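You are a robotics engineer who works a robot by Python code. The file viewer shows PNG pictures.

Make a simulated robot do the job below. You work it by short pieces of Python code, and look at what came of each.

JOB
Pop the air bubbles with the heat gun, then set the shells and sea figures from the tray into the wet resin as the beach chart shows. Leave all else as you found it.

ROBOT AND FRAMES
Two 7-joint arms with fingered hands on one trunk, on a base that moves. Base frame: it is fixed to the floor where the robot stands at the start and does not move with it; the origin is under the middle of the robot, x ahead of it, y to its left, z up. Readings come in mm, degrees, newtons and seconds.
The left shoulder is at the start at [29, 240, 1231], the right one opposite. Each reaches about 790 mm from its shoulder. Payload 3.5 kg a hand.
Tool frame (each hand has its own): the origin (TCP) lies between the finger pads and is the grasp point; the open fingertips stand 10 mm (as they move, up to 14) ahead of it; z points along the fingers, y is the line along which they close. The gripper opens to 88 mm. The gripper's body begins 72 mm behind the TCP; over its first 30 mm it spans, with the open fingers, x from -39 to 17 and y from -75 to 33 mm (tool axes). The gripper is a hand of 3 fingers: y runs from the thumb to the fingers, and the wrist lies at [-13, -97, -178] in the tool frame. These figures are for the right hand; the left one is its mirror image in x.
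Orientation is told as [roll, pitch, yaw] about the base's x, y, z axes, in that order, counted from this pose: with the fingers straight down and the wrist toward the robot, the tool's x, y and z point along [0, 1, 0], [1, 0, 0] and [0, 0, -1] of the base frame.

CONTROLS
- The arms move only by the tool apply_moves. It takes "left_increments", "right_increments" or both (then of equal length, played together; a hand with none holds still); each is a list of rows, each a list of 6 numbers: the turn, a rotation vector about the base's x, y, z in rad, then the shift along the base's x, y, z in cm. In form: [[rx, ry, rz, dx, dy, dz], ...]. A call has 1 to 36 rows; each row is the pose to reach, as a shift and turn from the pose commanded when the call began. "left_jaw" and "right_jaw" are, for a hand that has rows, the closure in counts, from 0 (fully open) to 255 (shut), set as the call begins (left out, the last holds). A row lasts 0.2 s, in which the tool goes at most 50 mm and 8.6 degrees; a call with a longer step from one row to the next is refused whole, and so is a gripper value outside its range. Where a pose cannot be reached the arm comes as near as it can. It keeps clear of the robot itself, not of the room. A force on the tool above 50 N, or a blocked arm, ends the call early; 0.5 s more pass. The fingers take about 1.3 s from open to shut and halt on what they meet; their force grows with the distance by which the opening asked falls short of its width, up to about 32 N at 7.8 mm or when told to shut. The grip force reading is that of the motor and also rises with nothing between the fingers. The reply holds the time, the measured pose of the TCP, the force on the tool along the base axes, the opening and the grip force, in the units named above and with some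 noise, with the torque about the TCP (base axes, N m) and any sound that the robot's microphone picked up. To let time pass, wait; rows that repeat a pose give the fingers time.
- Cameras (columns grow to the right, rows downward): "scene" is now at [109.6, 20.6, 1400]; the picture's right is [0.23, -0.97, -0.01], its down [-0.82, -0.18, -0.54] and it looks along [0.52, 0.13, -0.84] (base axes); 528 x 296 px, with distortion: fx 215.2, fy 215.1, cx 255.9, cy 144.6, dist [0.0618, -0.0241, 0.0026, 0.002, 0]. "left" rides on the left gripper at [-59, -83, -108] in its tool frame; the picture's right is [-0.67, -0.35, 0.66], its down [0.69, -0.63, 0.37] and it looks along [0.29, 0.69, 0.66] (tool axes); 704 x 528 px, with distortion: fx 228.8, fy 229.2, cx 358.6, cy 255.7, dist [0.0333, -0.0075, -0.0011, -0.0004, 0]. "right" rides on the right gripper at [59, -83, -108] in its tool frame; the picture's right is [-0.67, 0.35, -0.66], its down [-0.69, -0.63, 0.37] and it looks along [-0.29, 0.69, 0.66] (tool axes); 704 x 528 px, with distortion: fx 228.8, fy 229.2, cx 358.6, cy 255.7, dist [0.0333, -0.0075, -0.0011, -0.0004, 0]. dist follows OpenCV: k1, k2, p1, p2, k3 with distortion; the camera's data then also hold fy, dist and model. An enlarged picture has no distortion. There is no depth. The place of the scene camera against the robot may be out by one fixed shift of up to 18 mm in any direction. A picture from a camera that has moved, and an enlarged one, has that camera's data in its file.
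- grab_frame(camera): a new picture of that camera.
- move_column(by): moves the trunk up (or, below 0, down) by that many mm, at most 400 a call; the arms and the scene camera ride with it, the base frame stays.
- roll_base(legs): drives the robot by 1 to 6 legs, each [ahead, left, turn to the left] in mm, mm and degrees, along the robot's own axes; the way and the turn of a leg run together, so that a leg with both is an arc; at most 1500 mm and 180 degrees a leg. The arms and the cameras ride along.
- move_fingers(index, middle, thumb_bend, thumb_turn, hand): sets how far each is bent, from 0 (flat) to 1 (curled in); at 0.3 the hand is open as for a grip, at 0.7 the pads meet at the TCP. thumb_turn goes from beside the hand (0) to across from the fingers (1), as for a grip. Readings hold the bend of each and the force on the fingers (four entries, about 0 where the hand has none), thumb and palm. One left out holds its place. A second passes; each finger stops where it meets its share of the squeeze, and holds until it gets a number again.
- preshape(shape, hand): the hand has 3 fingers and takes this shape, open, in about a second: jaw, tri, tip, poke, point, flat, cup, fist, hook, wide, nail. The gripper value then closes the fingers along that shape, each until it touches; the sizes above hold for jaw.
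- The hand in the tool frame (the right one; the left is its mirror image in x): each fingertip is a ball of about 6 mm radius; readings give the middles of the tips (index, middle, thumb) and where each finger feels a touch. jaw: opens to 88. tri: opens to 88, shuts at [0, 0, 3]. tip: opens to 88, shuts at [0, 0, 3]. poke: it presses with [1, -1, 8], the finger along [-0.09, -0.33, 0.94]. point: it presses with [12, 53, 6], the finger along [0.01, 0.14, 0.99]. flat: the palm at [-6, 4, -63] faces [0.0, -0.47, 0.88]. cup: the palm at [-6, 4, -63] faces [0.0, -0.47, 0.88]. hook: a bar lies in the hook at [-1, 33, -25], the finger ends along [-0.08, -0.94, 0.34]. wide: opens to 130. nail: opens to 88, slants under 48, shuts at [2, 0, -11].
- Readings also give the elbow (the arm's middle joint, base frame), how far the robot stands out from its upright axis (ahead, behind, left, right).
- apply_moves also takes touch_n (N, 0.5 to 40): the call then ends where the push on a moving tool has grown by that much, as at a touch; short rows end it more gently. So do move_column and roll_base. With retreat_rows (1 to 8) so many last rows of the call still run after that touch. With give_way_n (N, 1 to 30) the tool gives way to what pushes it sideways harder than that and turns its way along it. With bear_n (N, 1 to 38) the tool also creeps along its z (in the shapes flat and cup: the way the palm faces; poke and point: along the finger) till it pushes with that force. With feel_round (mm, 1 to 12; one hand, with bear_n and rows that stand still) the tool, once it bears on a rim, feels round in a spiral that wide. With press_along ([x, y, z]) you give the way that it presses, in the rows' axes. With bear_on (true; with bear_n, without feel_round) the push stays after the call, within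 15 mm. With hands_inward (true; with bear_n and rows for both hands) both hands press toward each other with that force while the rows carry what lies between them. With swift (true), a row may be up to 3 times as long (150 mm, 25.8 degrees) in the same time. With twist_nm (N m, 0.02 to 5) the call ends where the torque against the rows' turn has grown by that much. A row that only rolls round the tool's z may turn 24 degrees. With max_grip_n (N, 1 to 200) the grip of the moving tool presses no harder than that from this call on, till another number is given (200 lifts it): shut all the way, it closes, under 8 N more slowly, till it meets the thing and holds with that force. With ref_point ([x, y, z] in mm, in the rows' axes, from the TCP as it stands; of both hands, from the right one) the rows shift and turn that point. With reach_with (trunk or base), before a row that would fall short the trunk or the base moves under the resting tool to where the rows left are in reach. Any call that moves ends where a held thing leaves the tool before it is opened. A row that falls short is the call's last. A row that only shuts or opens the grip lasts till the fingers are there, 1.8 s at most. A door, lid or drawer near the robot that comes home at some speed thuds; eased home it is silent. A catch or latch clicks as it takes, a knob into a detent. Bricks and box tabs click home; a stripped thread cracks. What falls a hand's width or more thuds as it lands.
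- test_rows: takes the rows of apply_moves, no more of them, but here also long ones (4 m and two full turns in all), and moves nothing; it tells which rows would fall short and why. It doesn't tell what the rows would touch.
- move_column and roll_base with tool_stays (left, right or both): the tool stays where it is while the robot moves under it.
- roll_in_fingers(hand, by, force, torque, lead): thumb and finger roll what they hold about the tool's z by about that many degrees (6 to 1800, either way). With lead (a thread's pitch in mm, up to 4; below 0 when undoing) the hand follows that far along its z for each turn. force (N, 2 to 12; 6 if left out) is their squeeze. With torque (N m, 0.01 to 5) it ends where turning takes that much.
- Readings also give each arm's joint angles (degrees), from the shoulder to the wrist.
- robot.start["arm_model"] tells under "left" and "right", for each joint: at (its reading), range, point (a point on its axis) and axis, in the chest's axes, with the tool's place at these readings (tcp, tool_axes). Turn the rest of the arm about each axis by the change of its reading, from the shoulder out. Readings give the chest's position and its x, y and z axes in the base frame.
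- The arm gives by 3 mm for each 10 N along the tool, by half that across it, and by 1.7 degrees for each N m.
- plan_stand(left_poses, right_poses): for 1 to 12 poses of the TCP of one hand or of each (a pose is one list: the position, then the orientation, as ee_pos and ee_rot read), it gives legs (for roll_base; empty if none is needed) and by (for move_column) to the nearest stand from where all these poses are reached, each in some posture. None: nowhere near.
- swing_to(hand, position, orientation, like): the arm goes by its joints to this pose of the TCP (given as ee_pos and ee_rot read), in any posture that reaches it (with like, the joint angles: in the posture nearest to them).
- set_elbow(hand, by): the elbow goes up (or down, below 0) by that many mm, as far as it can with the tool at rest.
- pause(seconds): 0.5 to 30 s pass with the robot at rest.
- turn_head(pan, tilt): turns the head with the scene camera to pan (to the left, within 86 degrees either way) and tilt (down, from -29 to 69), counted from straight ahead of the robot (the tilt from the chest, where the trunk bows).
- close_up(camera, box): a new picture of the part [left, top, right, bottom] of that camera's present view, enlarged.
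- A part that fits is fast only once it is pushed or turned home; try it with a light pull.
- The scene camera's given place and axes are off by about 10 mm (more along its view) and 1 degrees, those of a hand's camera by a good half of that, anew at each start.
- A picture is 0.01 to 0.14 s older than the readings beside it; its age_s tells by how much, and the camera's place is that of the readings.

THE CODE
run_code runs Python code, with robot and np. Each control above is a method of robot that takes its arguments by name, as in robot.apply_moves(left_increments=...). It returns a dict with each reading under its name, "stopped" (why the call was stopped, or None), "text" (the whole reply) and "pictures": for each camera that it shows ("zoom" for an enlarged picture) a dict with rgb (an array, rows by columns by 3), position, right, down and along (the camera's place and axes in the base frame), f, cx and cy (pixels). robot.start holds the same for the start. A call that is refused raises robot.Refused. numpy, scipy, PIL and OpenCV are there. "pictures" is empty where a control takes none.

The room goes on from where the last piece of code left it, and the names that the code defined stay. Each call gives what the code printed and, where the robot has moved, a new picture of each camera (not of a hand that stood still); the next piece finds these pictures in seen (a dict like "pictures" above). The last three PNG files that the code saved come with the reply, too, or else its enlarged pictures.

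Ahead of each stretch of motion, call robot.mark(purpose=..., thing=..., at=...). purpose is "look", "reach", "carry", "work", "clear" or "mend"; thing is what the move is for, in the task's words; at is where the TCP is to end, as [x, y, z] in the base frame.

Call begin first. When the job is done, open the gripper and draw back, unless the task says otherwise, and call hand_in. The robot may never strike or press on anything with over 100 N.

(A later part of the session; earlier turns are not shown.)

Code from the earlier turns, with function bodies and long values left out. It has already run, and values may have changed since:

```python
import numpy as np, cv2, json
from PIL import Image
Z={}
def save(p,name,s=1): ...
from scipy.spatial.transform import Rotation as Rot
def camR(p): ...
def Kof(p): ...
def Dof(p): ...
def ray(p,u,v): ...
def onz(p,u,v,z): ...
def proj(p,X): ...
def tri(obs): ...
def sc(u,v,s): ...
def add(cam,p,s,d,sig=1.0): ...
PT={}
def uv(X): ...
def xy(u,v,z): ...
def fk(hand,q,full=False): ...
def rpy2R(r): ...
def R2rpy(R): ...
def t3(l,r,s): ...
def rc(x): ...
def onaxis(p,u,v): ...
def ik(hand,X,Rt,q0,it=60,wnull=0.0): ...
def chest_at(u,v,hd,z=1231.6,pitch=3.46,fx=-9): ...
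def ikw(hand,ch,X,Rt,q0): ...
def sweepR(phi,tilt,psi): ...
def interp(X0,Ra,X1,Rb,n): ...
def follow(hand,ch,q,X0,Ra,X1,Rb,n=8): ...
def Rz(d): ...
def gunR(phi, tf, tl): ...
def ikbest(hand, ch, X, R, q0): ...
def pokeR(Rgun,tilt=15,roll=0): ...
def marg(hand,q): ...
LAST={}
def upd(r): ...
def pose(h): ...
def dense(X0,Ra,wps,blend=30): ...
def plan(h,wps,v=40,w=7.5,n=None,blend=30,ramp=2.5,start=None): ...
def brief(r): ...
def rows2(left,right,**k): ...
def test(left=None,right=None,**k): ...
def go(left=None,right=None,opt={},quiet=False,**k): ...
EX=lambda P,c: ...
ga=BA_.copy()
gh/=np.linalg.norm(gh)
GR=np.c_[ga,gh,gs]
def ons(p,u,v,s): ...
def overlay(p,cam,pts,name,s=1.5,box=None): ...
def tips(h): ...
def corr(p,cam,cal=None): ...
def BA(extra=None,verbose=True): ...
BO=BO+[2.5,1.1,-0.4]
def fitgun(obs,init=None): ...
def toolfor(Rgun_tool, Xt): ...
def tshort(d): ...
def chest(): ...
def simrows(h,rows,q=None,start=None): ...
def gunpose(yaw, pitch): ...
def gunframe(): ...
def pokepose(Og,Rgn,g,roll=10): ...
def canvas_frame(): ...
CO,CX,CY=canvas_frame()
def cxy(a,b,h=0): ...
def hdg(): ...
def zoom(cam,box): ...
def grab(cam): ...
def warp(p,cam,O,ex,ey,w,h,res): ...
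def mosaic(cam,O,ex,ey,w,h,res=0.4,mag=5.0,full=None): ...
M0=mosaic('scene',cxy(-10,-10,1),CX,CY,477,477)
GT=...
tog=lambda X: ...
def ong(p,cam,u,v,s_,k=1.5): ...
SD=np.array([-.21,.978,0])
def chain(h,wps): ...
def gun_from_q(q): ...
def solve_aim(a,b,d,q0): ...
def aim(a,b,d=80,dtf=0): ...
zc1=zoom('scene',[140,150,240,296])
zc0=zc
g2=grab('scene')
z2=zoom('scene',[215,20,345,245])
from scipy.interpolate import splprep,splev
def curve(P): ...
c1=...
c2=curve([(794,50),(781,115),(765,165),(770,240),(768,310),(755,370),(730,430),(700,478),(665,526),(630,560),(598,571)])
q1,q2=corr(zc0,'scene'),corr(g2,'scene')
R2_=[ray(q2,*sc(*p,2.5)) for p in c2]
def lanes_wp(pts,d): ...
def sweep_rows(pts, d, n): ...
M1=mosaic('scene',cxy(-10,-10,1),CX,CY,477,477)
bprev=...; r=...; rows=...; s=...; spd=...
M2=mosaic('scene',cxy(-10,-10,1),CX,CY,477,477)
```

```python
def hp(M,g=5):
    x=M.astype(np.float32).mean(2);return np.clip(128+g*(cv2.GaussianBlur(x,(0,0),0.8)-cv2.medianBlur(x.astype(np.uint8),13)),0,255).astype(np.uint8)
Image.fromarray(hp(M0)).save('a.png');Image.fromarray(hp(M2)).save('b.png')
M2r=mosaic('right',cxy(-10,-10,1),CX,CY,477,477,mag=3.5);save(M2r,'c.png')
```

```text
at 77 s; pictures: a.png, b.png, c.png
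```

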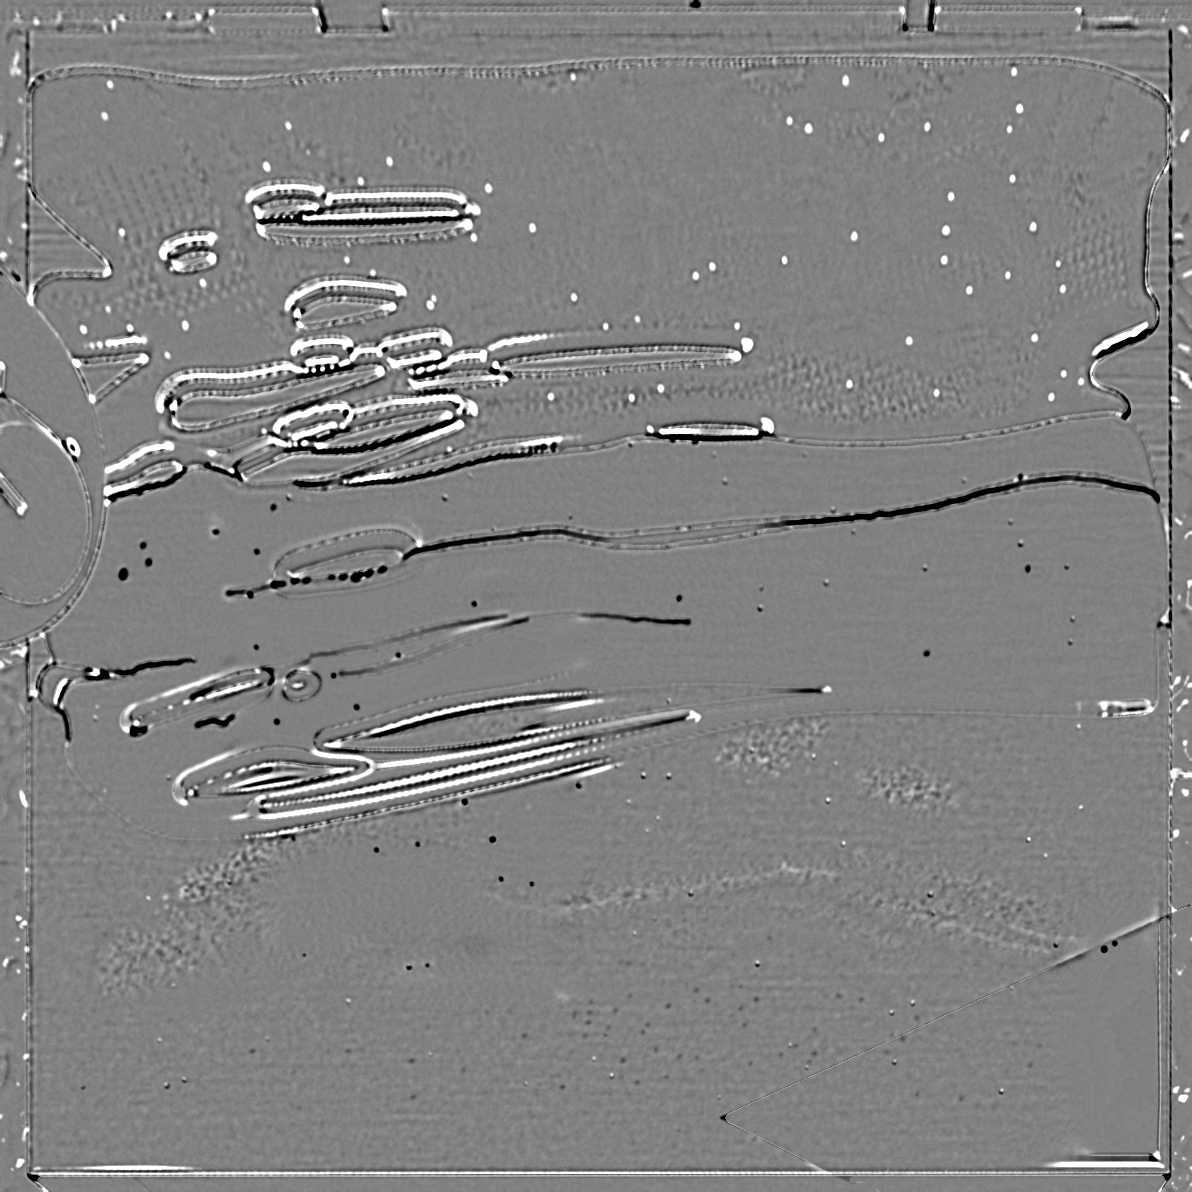

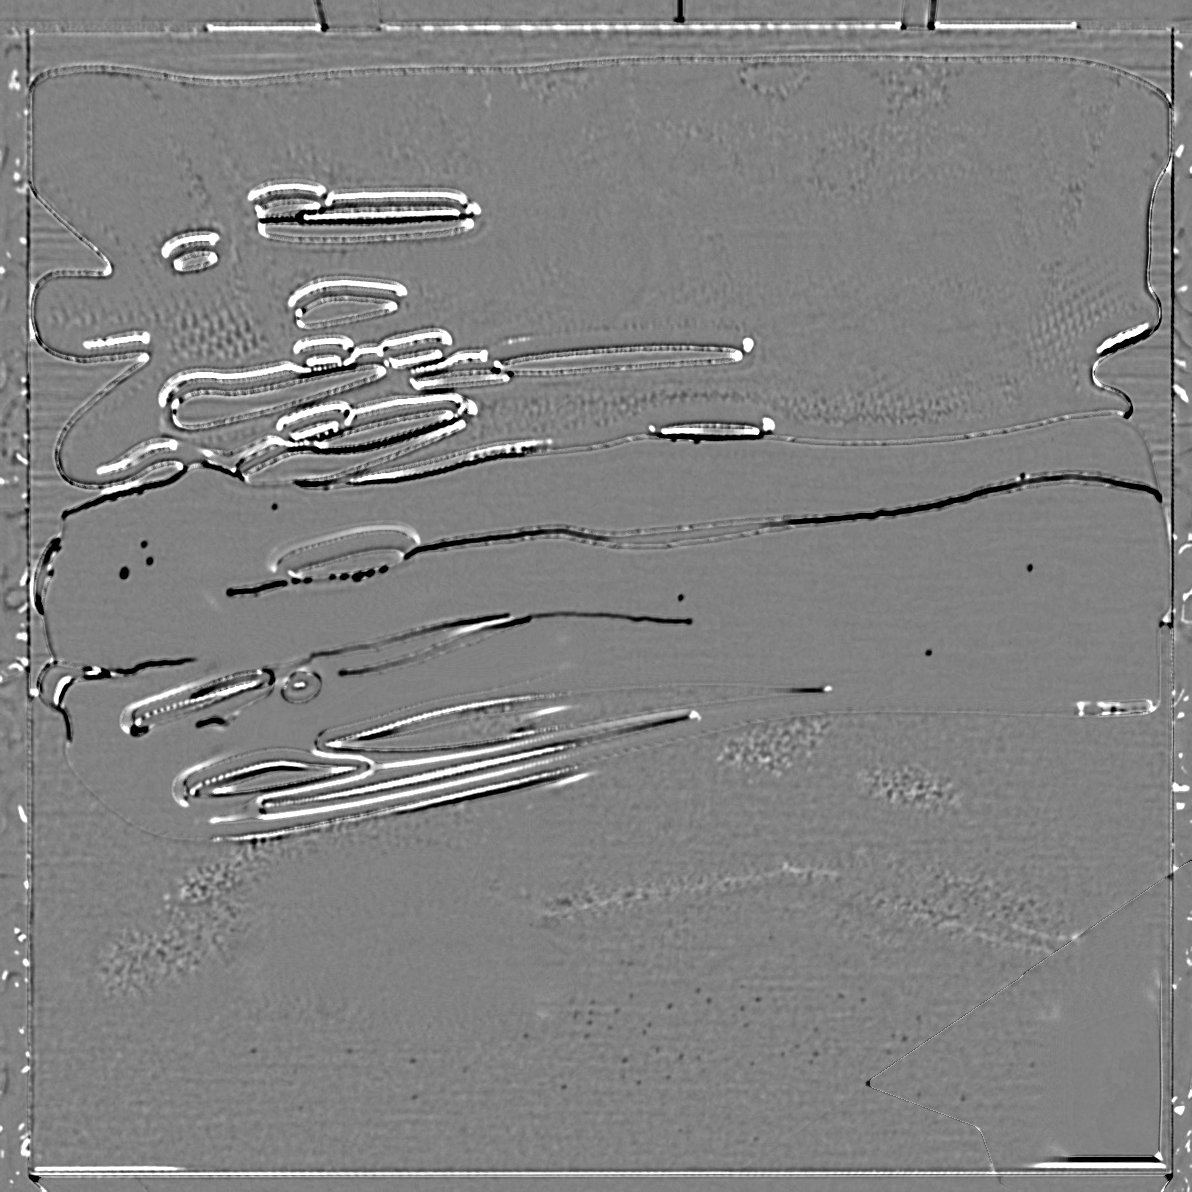

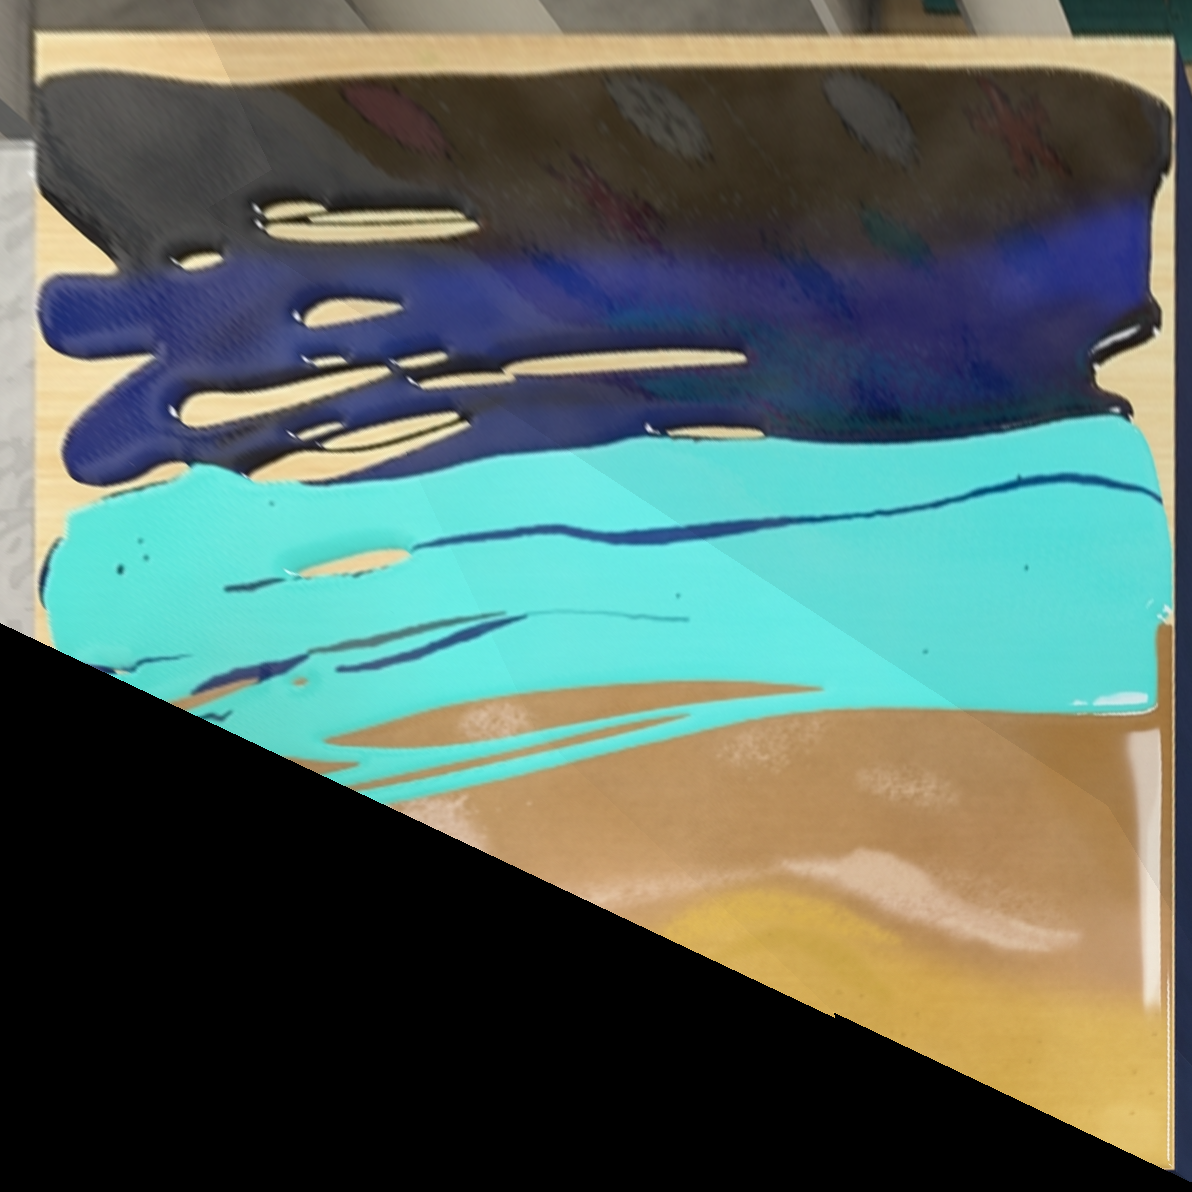

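```python
Xs_,Rs_=toolfor(gunR(-14,10,6),xy(545,765,1265))
X,R=pose('left')
Rm=Rot.from_rotvec(Rot.from_matrix(Rs_@R.T).as_rotvec()*0.35).as_matrix()@R
wl=[(xy(240,720,1215),Rm),(Xs_,Rs_)]
Og2,Rg2=Xs_+Rs_@GT[0],Rs_@GT[1]
wr=[pokepose(Og2,Rg2,[35,110,-130]),pokepose(Og2,Rg2,[8,100,-40])]
rl=plan('left',wl,v=42,blend=80);rr=plan('right',wr,v=36,blend=50,n=len(rl)+2);rl+=[rl[-1]]*(len(rr)-len(rl))
d=dict(left_increments=rl,right_increments=rr);s=tshort(d);print(len(rl),s);assert 'every' in s
robot.mark(purpose='reach',thing='heat gun switch',at=[float(x) for x in pokepose(Og2,Rg2,[-4,94,2])[0]])
r=upd(robot.apply_moves(**d));brief(r)
Z['l11']=zoom('left',[340,200,640,500]);save(Z['l11'],'a.png',1.5)
Z['r11']=zoom('right',[280,150,440,290]);save(Z['r11'],'b.png',1.5)
```

```text
15 every row is in reach
t 81.1 stopped=None
 l [868.5, -355.8, 1263.3] [-97.0, -5.6, -10.4] F[-0.5, 0.6, -6.7] T[-0.04, -0.64, -0.07] w70.2 g32.2 q[35, 40, 1, 102, 126, -57, 60]
 r [718.4, -388.5, 1233.8] [98.6, 0.8, 7.2] F[0.8, -0.1, 0.2] T[0.0, -0.01, 0.0] w0.3 g0.2 q[36, 9, -38, 130, 33, -54, 127]
 left_touch: [[-3.9, 36.9, -16.1], [10.6, 33.9, 4.5], [1.3, -34.5, -15.6]]
 left joints allow a turn about the tool's z of: [90.0, -90.0]
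 right joints allow a turn about the tool's z of: [50.0, -330.0]
at 82 s; pictures: scene, right, left, a.png, b.png
```

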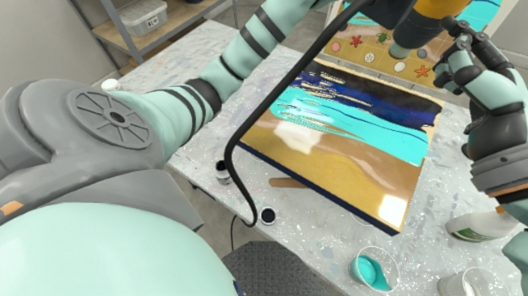

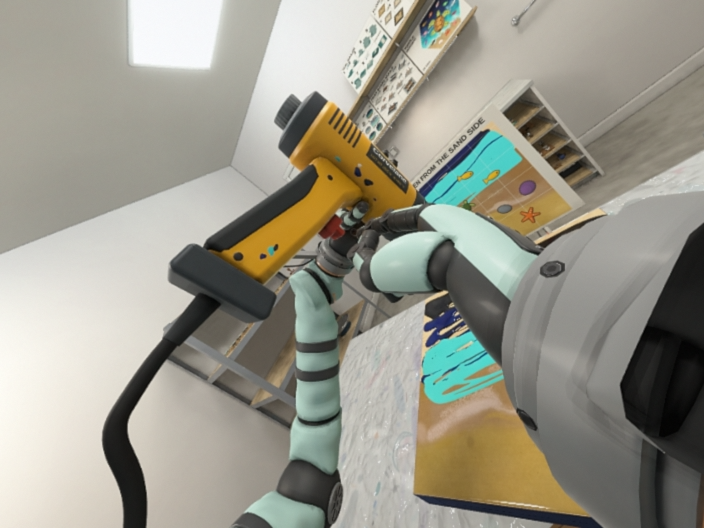

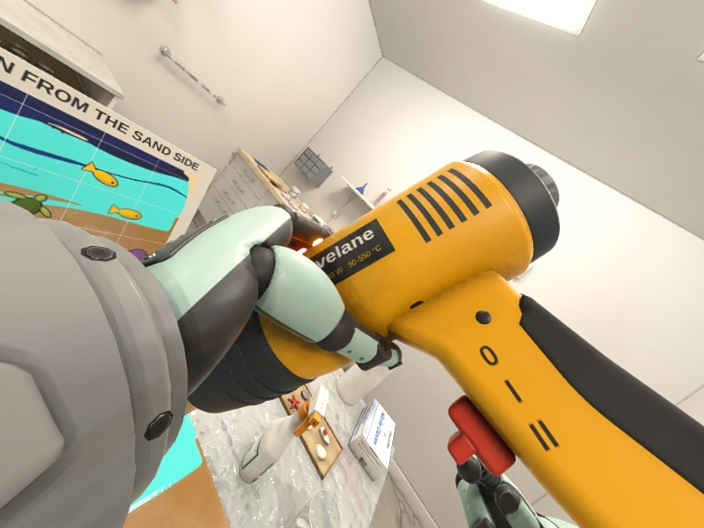

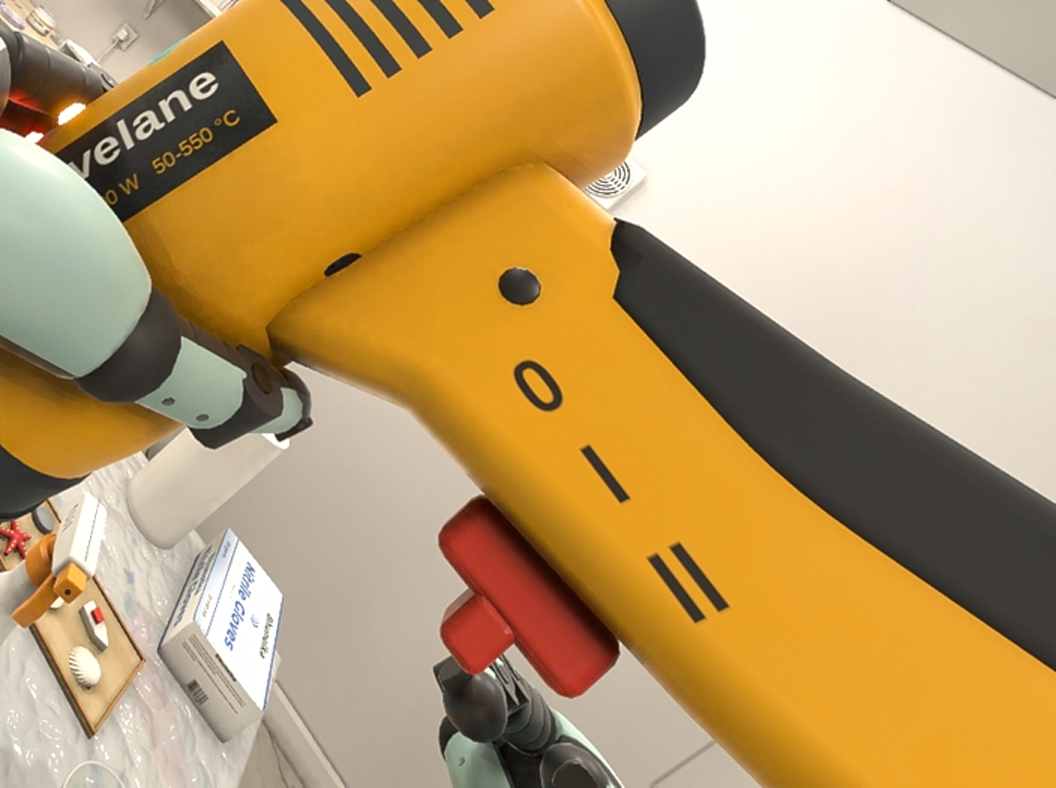

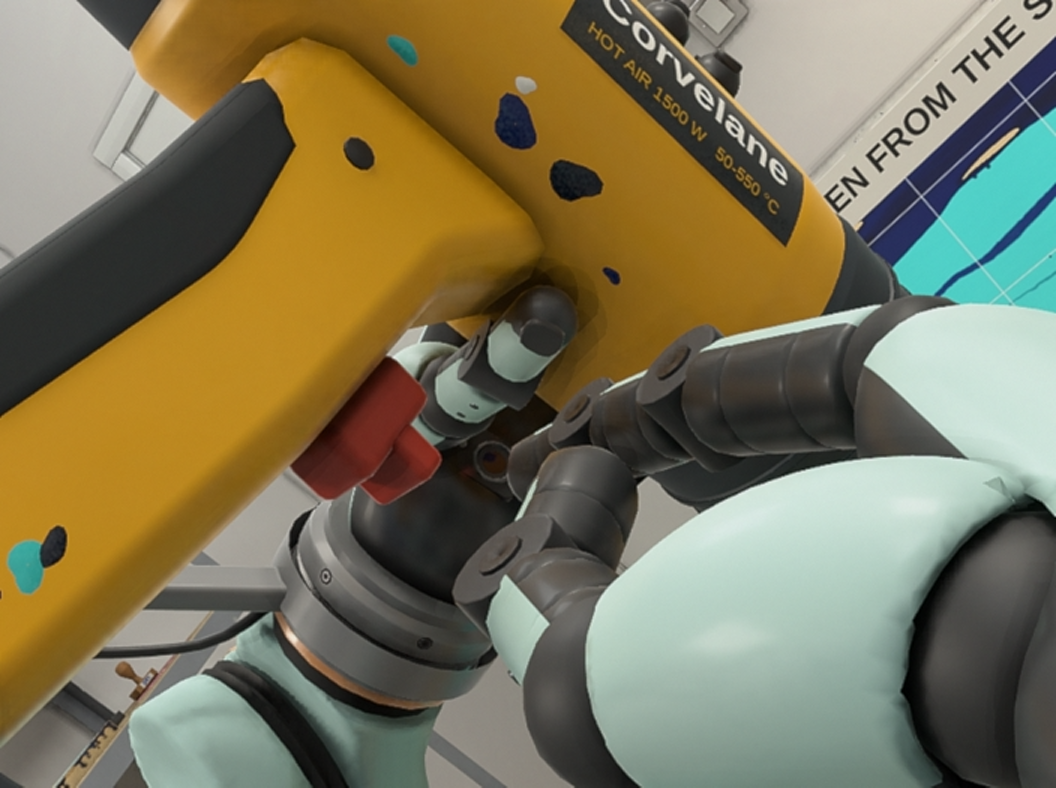

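```python
GT=fitgun([('left',Z['l11'],1.5,dict(screw0=(519,286),O=(539,386),I=(605,474),II=(689,582),labelTR=(222,41),labelBR=(277,121))),
 ('right',Z['r11'],1.5,dict(screw0m=(359,154),labelTLm=(802,178,3)))],GT)
Og,Rgn=gunframe();print(np.degrees(Rot.from_matrix(GT[1]@np.diag([1,-1,-1.])).as_rotvec()),tog(tips('right')[0]),ong(Z['l11'],'left',474,675,6),ong(Z['l11'],'left',572,698,7))
Rk=pose('right')[1];TIP=np.array(LAST['right_fingertips'][0])
pp=lambda g:(Og+Rgn@np.array(g,float)-Rk@TIP,Rk)
r=go(right=[pp([2,97,-12]),pp([0,96,2])],v=12,blend=8,quiet=True)
Og,Rgn=gunframe();g0=tog(tips('right')[0]);print(g0)
p1=np.array([-4,93,2.]);path=[p1,p1-SD*4,p1-SD*8,p1-SD*11,p1-SD*13.5,p1-SD*15.5]
robot.mark(purpose='work',thing='heat gun switch',at=[float(x) for x in pp(path[-1])[0]])
rows=[[0,0,0,*map(float,Rgn@(g-g0)/10)] for g in path]
r=upd(robot.apply_moves(right_increments=rows,touch_n=9));brief(r);print(r['right_finger forces'])
Og,Rgn=gunframe();print(tog(tips('right')[0]))
Z['l12']=zoom('left',[280,200,600,480]);save(Z['l12'],'a.png',1.2)
```

```text
res 3.0 rot [-0.3  3.6 -0.6] t [-10.6  -0.5  -8.7]
[-8.1 19.9  2.3] [  5.9  98.6 -43.8] [-1.4 88.4  6. ] [-11.2  94.6   7. ]
[-0.6 97.1  4.5]
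t 85.2 stopped=None
 l [867.1, -356.6, 1262.4] [-96.8, -5.4, -10.5] F[2.4, 0.7, -7.7] T[-0.01, -0.64, -0.13] w69.9 g32.4 q[35, 40, 1, 102, 126, -57, 60]
 r [737.1, -348.4, 1251.9] [98.6, 0.8, 7.2] F[-3.4, -0.1, -0.7] T[0.0, -0.01, -0.02] w0.3 g0.0 q[46, 8, -40, 122, 28, -52, 135]
 left_touch: [[-4.9, 36.6, -15.3], [11.4, 34.1, 3.7], [1.1, -34.7, -15.6]]
 right_touch: [[9.4, 56.6, -1.8], -, -]
 right joints allow a turn about the tool's z of: [50.0, -330.0]
 heard: click, click
[3.3, 0.0, 0.0, 0.0, 0.0, 0.0]
[-1.5 78.9  0.4]
at 85 s; pictures: scene, right, a.png
```

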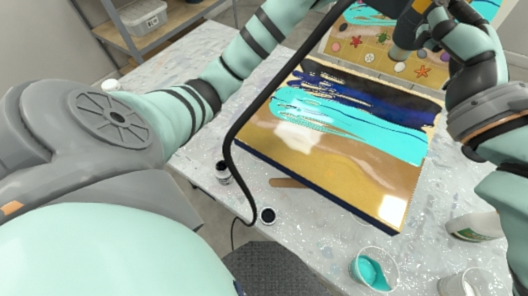

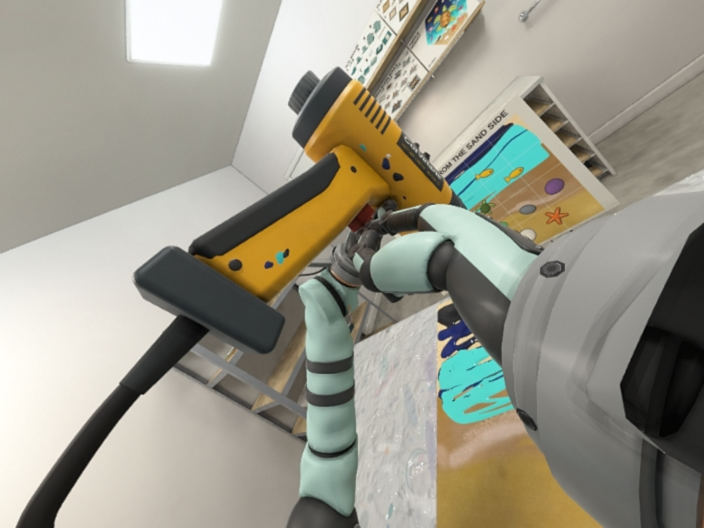

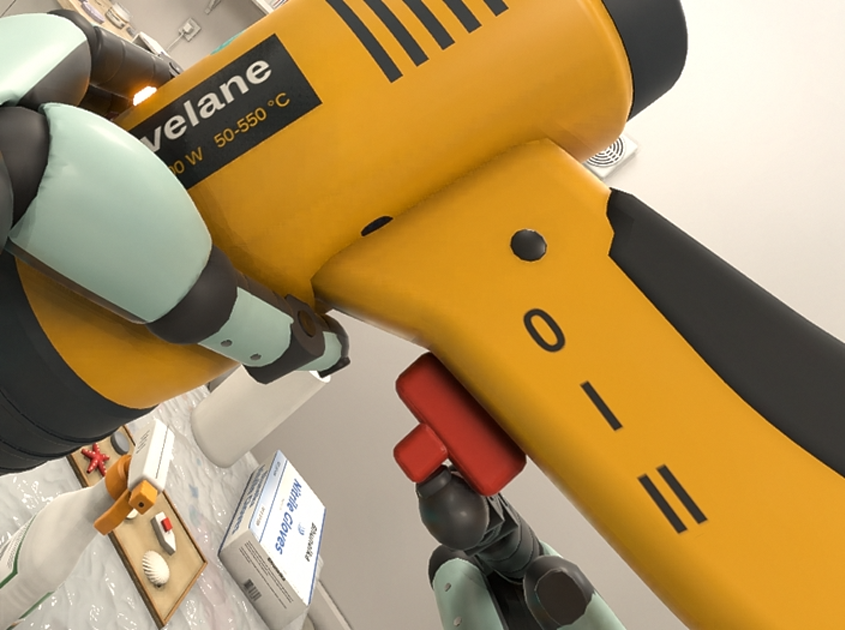

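```python
Og,Rgn=gunframe();X,R=pose('left')
def gp(pos,yaw,pitch,roll=0): # gun origin at pos, turned from its lying pose
    Rg_=Rz(yaw)@Rot.from_rotvec(gh*np.radians(pitch)).as_matrix()@Rot.from_rotvec(ga*np.radians(roll)).as_matrix()@GR
    Rt=Rg_@GT[1].T;return np.array(pos)-Rt@GT[0],Rt
print(uv(BO))
for wl in ([gp(xy(420,760,1170),70,40),gp(xy(270,710,1050),52,10),gp(xy(160,630,920),22,0),gp(BO+[0,0,45],2,0)],
           [gp(xy(420,760,1170),72,40),gp(xy(270,710,1030),55,5),gp(xy(160,630,900),25,-4),gp(BO+[0,0,40],2,-3)],
           [gp(xy(420,760,1170),72,40),gp(xy(270,710,1030),55,0),gp(xy(150,620,890),25,-8),gp(BO+[0,0,35],3,-8)]):
    rl=plan('left',wl,v=38,w=7,blend=60);print(len(rl),tshort(dict(left_increments=rl)));print([o[0][4:6].round().tolist() for o in simrows('left',rl)][::2])
for rw in rl[::2]:
    Xi=X+np.array(rw[3:])*10;Ri=Rot.from_rotvec(rw[:3]).as_matrix()@R
    f=lambda g:uv(Xi+Ri@(GT[0]+GT[1]@np.array(g))).round()
    print(uv(Xi).round(),'nozzle',f([159,0,0]),'rear',f([-106,0,0]),'hend',f([-95,230,0]))
```

```text
[134.8 587.2 798.9]
21 every row is in reach
[[128.0, -60.0], [134.0, -71.0], [139.0, -82.0], [141.0, -93.0], [142.0, -101.0], [141.0, -108.0], [140.0, -115.0], [141.0, -123.0], [140.0, -131.0], [137.0, -139.0], [134.0, -143.0]]
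21 every row is in reach
[[128.0, -60.0], [133.0, -71.0], [137.0, -82.0], [139.0, -91.0], [138.0, -98.0], [133.0, -103.0], [131.0, -108.0], [132.0, -116.0], [132.0, -124.0], [132.0, -133.0], [131.0, -136.0]]
22 every row is in reach
[[128.0, -60.0], [133.0, -70.0], [137.0, -81.0], [138.0, -90.0], [136.0, -97.0], [131.0, -101.0], [126.0, -104.0], [127.0, -110.0], [127.0, -117.0], [127.0, -124.0], [127.0, -130.0]]
[ 537.  763. 1256.] nozzle [ 496.  798. 1114.] rear [ 549.  745. 1368.] hend [ 483.  528. 1325.]
[ 500.  762. 1224.] nozzle [ 433.  805. 1094.] rear [ 533.  737. 1330.] hend [ 454.  525. 1290.]
[ 457.  760. 1187.] nozzle [ 364.  814. 1078.] rear [ 512.  727. 1281.] hend [ 418.  520. 1247.]
[ 411.  754. 1147.] nozzle [ 300.  820. 1066.] rear [ 482.  711. 1223.] hend [ 373.  511. 1194.]
[ 360.  742. 1103.] nozzle [ 241.  823. 1053.] rear [ 442.  686. 1158.] hend [ 314.  497. 1129.]
[ 309.  727. 1058.] nozzle [ 190.  821. 1042.] rear [ 395.  660. 1090.] hend [ 248.  484. 1063.]
[ 258.  707. 1009.] nozzle [ 150.  814. 1020.] rear [ 339.  628. 1021.] hend [170. 472. 999.]
[213. 677. 958.] nozzle [126. 800. 981.] rear [279. 584. 961.] hend [ 85. 462. 941.]
[171. 645. 906.] nozzle [109. 781. 937.] rear [218. 542. 904.] hend [  3. 460. 885.]
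[144. 617. 860.] nozzle [117. 763. 894.] rear [165. 506. 854.] hend [-62. 477. 836.]
[136. 599. 829.] nozzle [139. 748. 864.] rear [134. 486. 823.] hend [-94. 504. 806.]
at 85 s; pictures: scene
```

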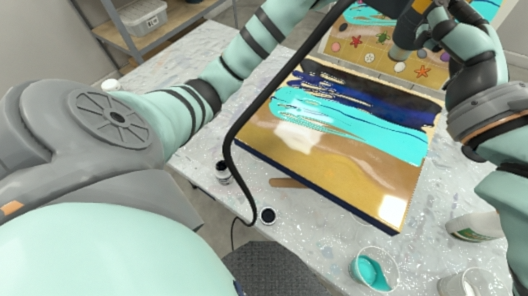

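```python
Og,Rgn=gunframe();Xq,Rq=pose('right')
Xr2=np.array([790.,-715,1020]);Rdown=rpy2R([0,0,10])
wr=[(Xq+Rgn@[4,4,-4],Rq),(Xq+Rgn@[16,10,-70],Rq),(np.array([800,-600,1130.]),rpy2R([50,0,5])),(Xr2,Rdown)]
wl=[gp(xy(420,760,1170),70,40),gp(xy(270,710,1060),52,12),gp(xy(160,630,935),22,2),gp(BO+[0,0,55],2,1)]
rl=[[0.]*6]*3+plan('left',wl,v=38,w=7,blend=60);rr=plan('right',wr,v=36,blend=14,n=len(rl)-2);rr+=[rr[-1]]*(len(rl)-len(rr))
d=dict(left_increments=rl,right_increments=rr);s=tshort(d);print(len(rl),s,np.round(np.array(rr[:5])[:,3:]*10@Rgn).tolist());assert 'every' in s
robot.mark(purpose='carry',thing='heat gun',at=[float(x) for x in gp(BO,0,0)[0]])
r=upd(robot.apply_moves(**d));brief(r)
Z['l13']=zoom('left',[170,110,610,465]);save(Z['l13'],'a.png',1.5)
Z['s13']=zoom('scene',[100,50,260,190]);save(Z['s13'],'b.png',2.5)
```

```text
23 every row is in reach [[4.0, 4.0, -7.0], [8.0, 6.0, -27.0], [13.0, 9.0, -55.0], [20.0, 6.0, -83.0], [27.0, -2.0, -107.0]]
t 90.7 stopped=None
 l [609.3, 2.0, 843.5] [-20.4, 3.4, -81.1] F[-0.7, -0.4, -6.9] T[-0.34, -0.15, 0.35] w71.8 g32.0 q[0, 54, 12, 71, 138, -140, -37]
 r [790.4, -715.4, 1020.7] [-0.3, 0.2, 10.1] F[0.1, -0.4, -0.2] T[-0.01, 0.02, -0.01] w0.3 g0.0 q[62, 75, -62, 132, 73, -81, 92]
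 left_touch: [[-4.9, 37.9, -15.9], [9.9, 33.7, 3.4], [-0.3, -34.3, -18.3]]
 left joints allow a turn about the tool's z of: [170.0, -270.0]
 right joints allow a turn about the tool's z of: [50.0, -140.0]
at 91 s; pictures: scene, right, left, a.png, b.png
```

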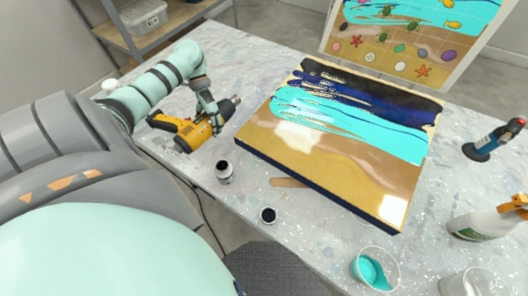

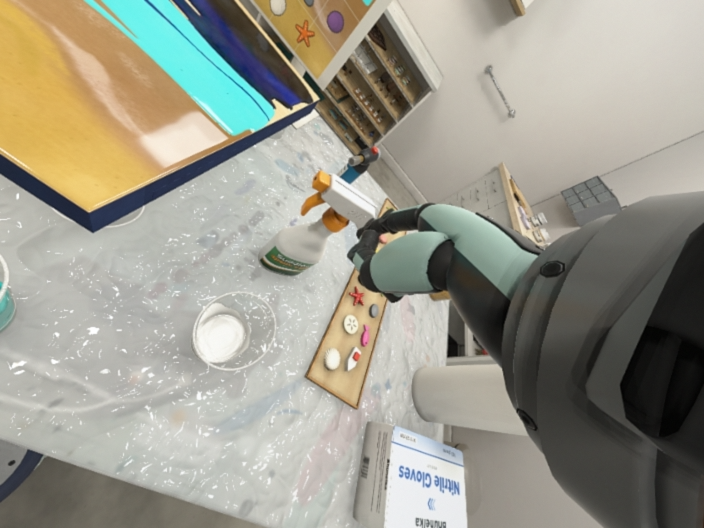

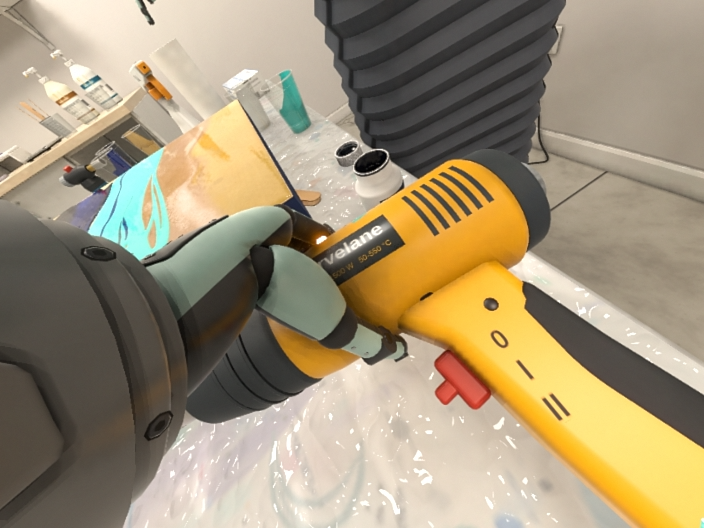

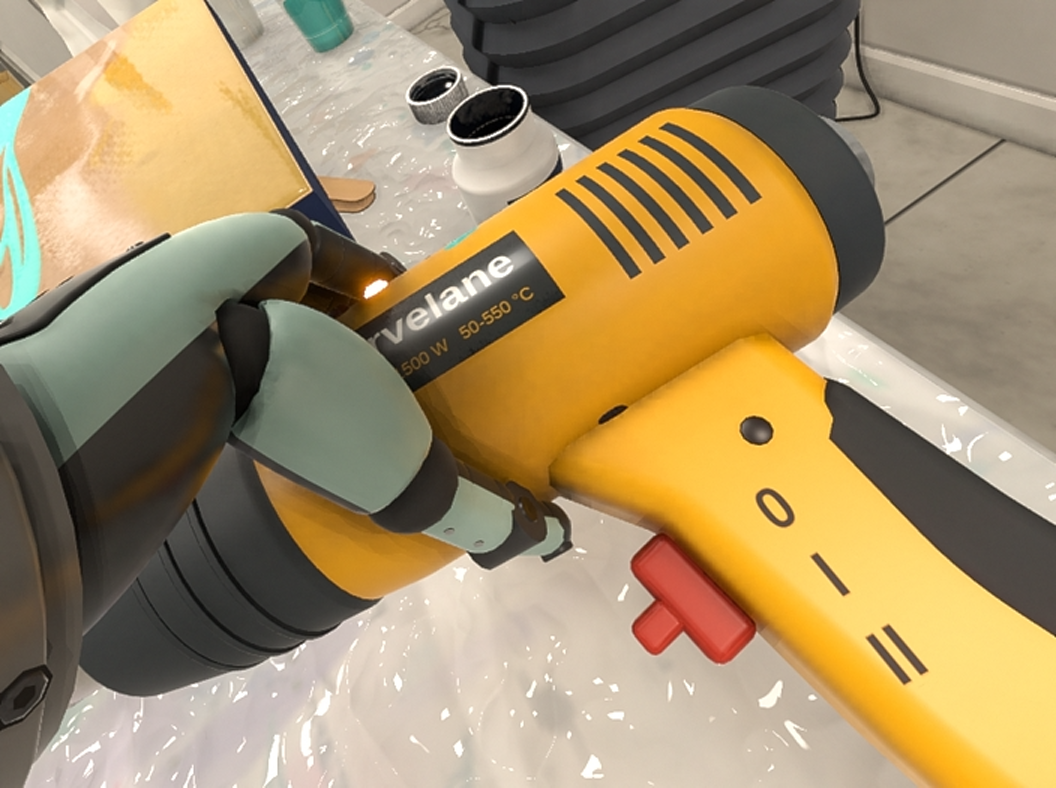

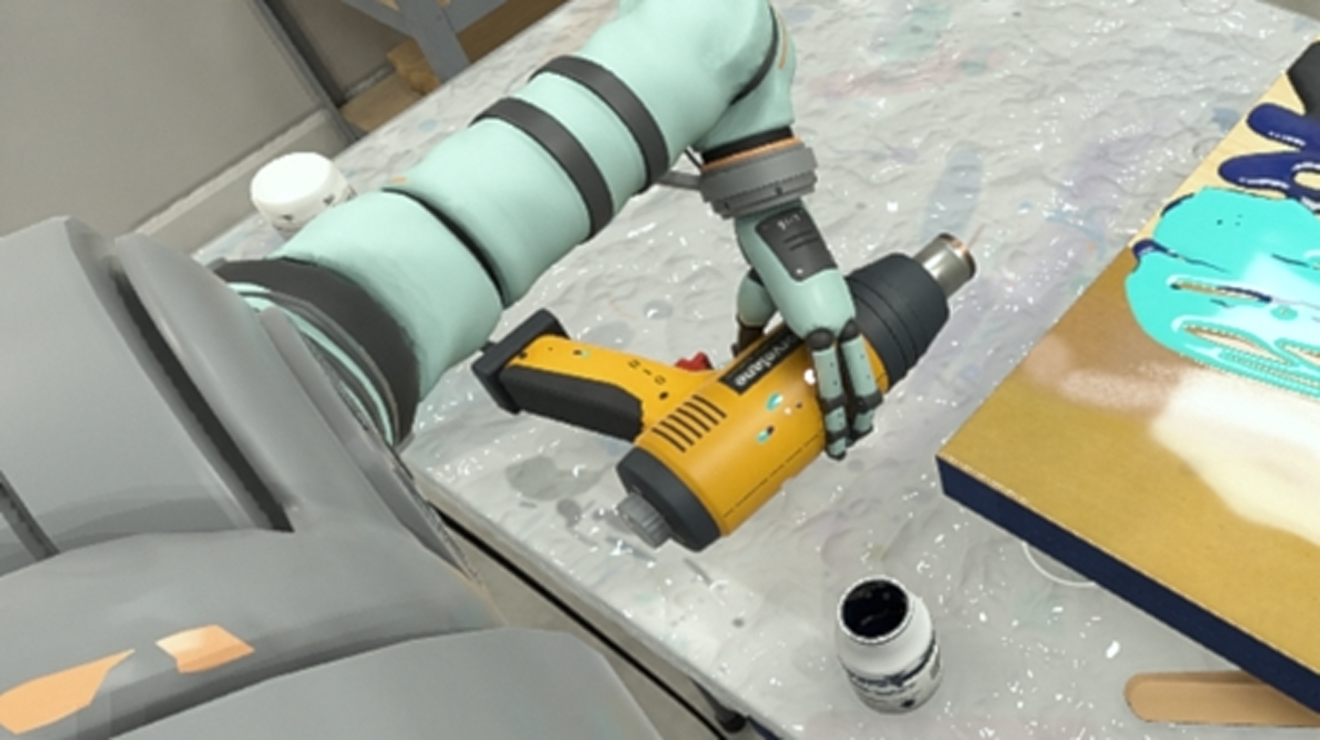

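```python
GT=fitgun([('left',Z['l13'],1.5,dict(screw0=(756,430),O=(776,508),I=(829,574),II=(897,655),labelTR=(514,230),labelBR=(566,295))),
 ('scene',Z['s13'],2.5,dict(screw0=(664,395,.6),screwbase=(523,356,.6),nozzle=(955,256,1)))],GT)
Og,Rgn=gunframe();print(Og-BO,np.degrees(Rot.from_matrix(GR.T@Rgn).as_rotvec()))
r=go(left=[gp(BO+[0,0,14],0,-1.5)],v=16,w=3,quiet=True)
r=go(left=[gp(BO+[0,0,-5],0,-1.5)],v=4,ramp=0,opt=dict(touch_n=9))
Og,Rgn=gunframe();print(Og-BO)
```

```text
res 1.3 rot [-3.3  0.8  0. ] t [-16.    0.4  -6.6]
[-5.6 -2.9 56.3] [-3.1  0.   3. ]
t 94.8 stopped=stopped in row 5 (left hand): the force on the tool changed by as much as was asked; the commanded pose now lies on the row's line, as far along as the tool got
 l [615.2, 7.1, 788.5] [-18.8, 7.0, -83.4] F[0.0, -1.0, -4.6] T[-0.13, -0.08, 0.48] w71.6 g31.9 q[5, 46, 14, 63, 119, -137, -49]
 r [791.9, -715.0, 1019.8] [-0.3, 0.2, 10.1] F[0.2, -0.1, 0.0] T[0.01, -0.01, 0.0] w0.3 g0.1 q[62, 74, -62, 132, 73, -82, 92]
 left_touch: [[-6.4, 37.9, -14.2], [9.7, 34.3, 4.1], [0.5, -34.1, -17.6]]
 left joints allow a turn about the tool's z of: [160.0, -270.0]
 stopped in row 5 (left hand): the force on the tool changed by as much as was asked; the commanded pose now lies on the row's line, as far along as the tool got
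[-0.   2.   0.9]
at 95 s; pictures: scene, left
```

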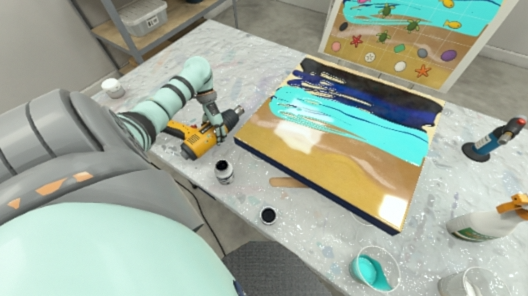

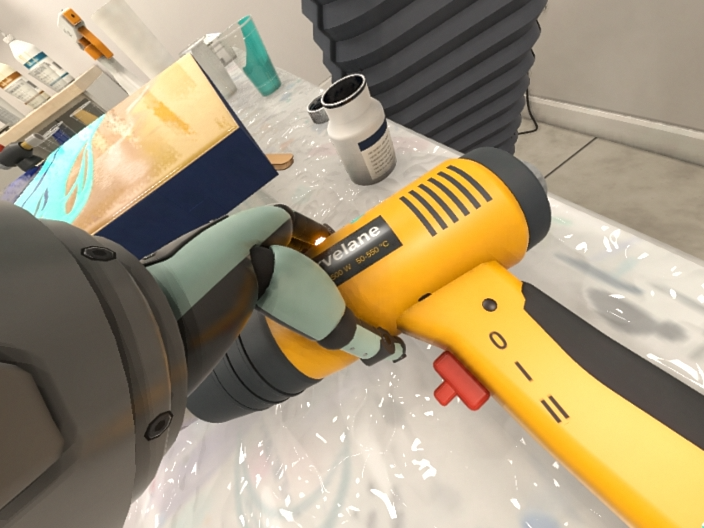

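```python
X,R=pose('left')
robot.mark(purpose='clear',thing='heat gun',at=[float(x) for x in X-R[:,2]*60+[0,0,70]])
rows=[[0.]*6]*4+plan('left',[(X-R[:,2]*60,R),(X-R[:,2]*60+[0,0,70],rpy2R([-5,0,-65]))],v=25,blend=20)
s=tshort(dict(left_increments=rows));print(s)
r=upd(robot.apply_moves(left_increments=rows,left_jaw=60));brief(r)
Z['s14']=zoom('scene',[130,70,270,180])
overlay(Z['s14'],'scene',[PT[k] for k in('screw0','screwbase','ledred','led2','cyan','dial')],'a.png',2.5)
```

```text
every row is in reach
t 99.2 stopped=None
 l [635.2, 1.5, 913.0] [-4.3, 0.0, -65.9] F[-0.2, -0.3, 0.8] T[0.02, 0.02, 0.0] w99.4 g0.0 q[-10, 52, 30, 88, 134, -126, -35]
 r [790.8, -716.1, 1019.6] [-0.3, 0.2, 10.1] F[0.3, -0.8, -0.2] T[-0.01, 0.02, -0.02] w0.3 g0.0 q[61, 74, -62, 132, 73, -81, 92]
 left joints allow a turn about the tool's z of: [190.0, -280.0]
at 99 s; pictures: scene, left, a.png
```

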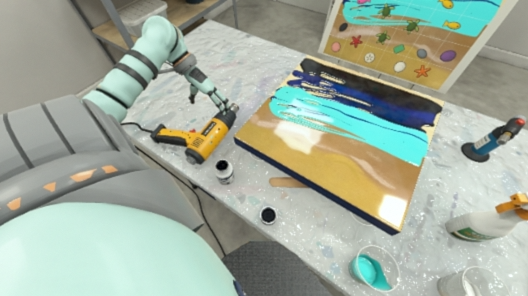

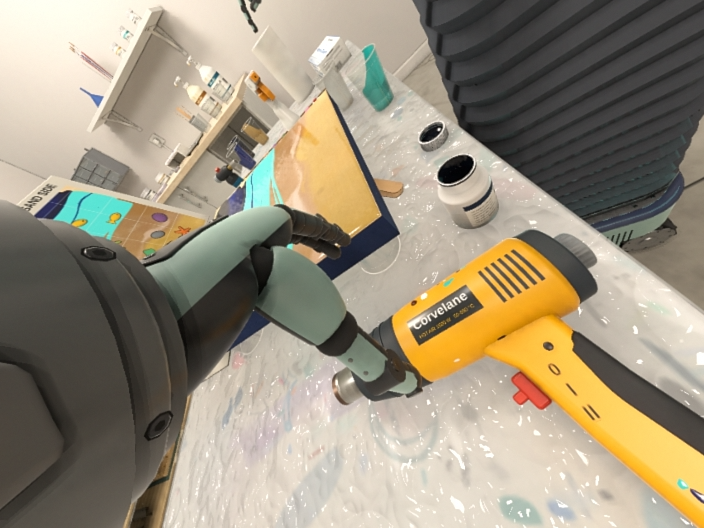

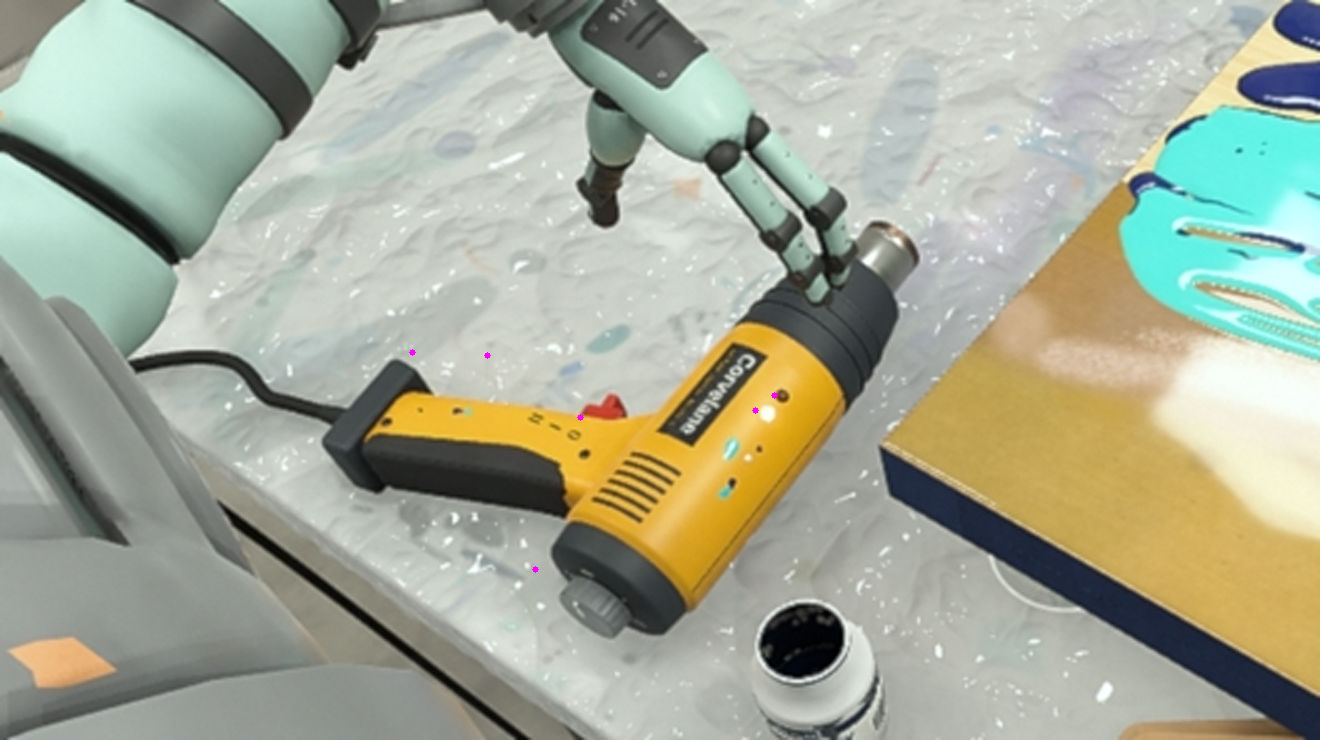

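```python
def gun_on_table(p,cam,s,d):
    q=corr(p,cam);old=np.array([PT[k] for k in d]);new=np.array([onz(q,*sc(*d[k],s),PT[k][2]) for k in d])
    a,b=old[:,:2]-old[:,:2].mean(0),new[:,:2]-new[:,:2].mean(0);ang=np.arctan2((a[:,0]*b[:,1]-a[:,1]*b[:,0]).sum(),(a*b).sum())
    f=lambda X:Rz(np.degrees(ang))@(X-old.mean(0))+new.mean(0)
    print('turn',np.degrees(ang).round(1),{k:(f(BO+GR@np.array(g))-(BO+GR@np.array(g)))[:2].round().tolist() for k,g in dict(origin=[0,0,0],com=[-16,40,0],nozzle=[159,0,0],handle_mid=[-50,110,0],handle_end=[-70,180,0]).items()})
gun_on_table(Z['s14'],'scene',2.5,dict(screw0=(585,454),screwbase=(386,422),ledred=(782,396),cyan=(468,411)))
print(LAST['left_torque'])
```

```text
turn 12.4 {'origin': [-1.0, -11.0], 'com': [-9.0, -16.0], 'nozzle': [-9.0, 23.0], 'handle_mid': [-22.0, -26.0], 'handle_end': [-36.0, -34.0]}
[0.02, 0.02, 0.0]
at 99 s; pictures: none, as the robot has not moved
```

```python
src=np.float32([sc(*p,1.5) for p in[(374,648),(797,367),(599,92),(147,373)]])
HB=325.
def tomos(a,b): return ((a+10)/0.4-.5,(467-b)/0.4-.5)
dst=np.float32([tomos(0,0),tomos(457.2,0),tomos(457.2,HB),tomos(0,HB)])
H=cv2.getPerspectiveTransform(src,dst)
C0=cv2.warpPerspective(Z['r2']['rgb'],H,(1192,1192),flags=cv2.INTER_CUBIC)
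save(C0[300:],'a.png')
Z['chartS']=zoom('scene',[325,0,505,110]);save(Z['chartS'],'b.png',2)
```

```text
at 99 s; pictures: a.png, b.png
```

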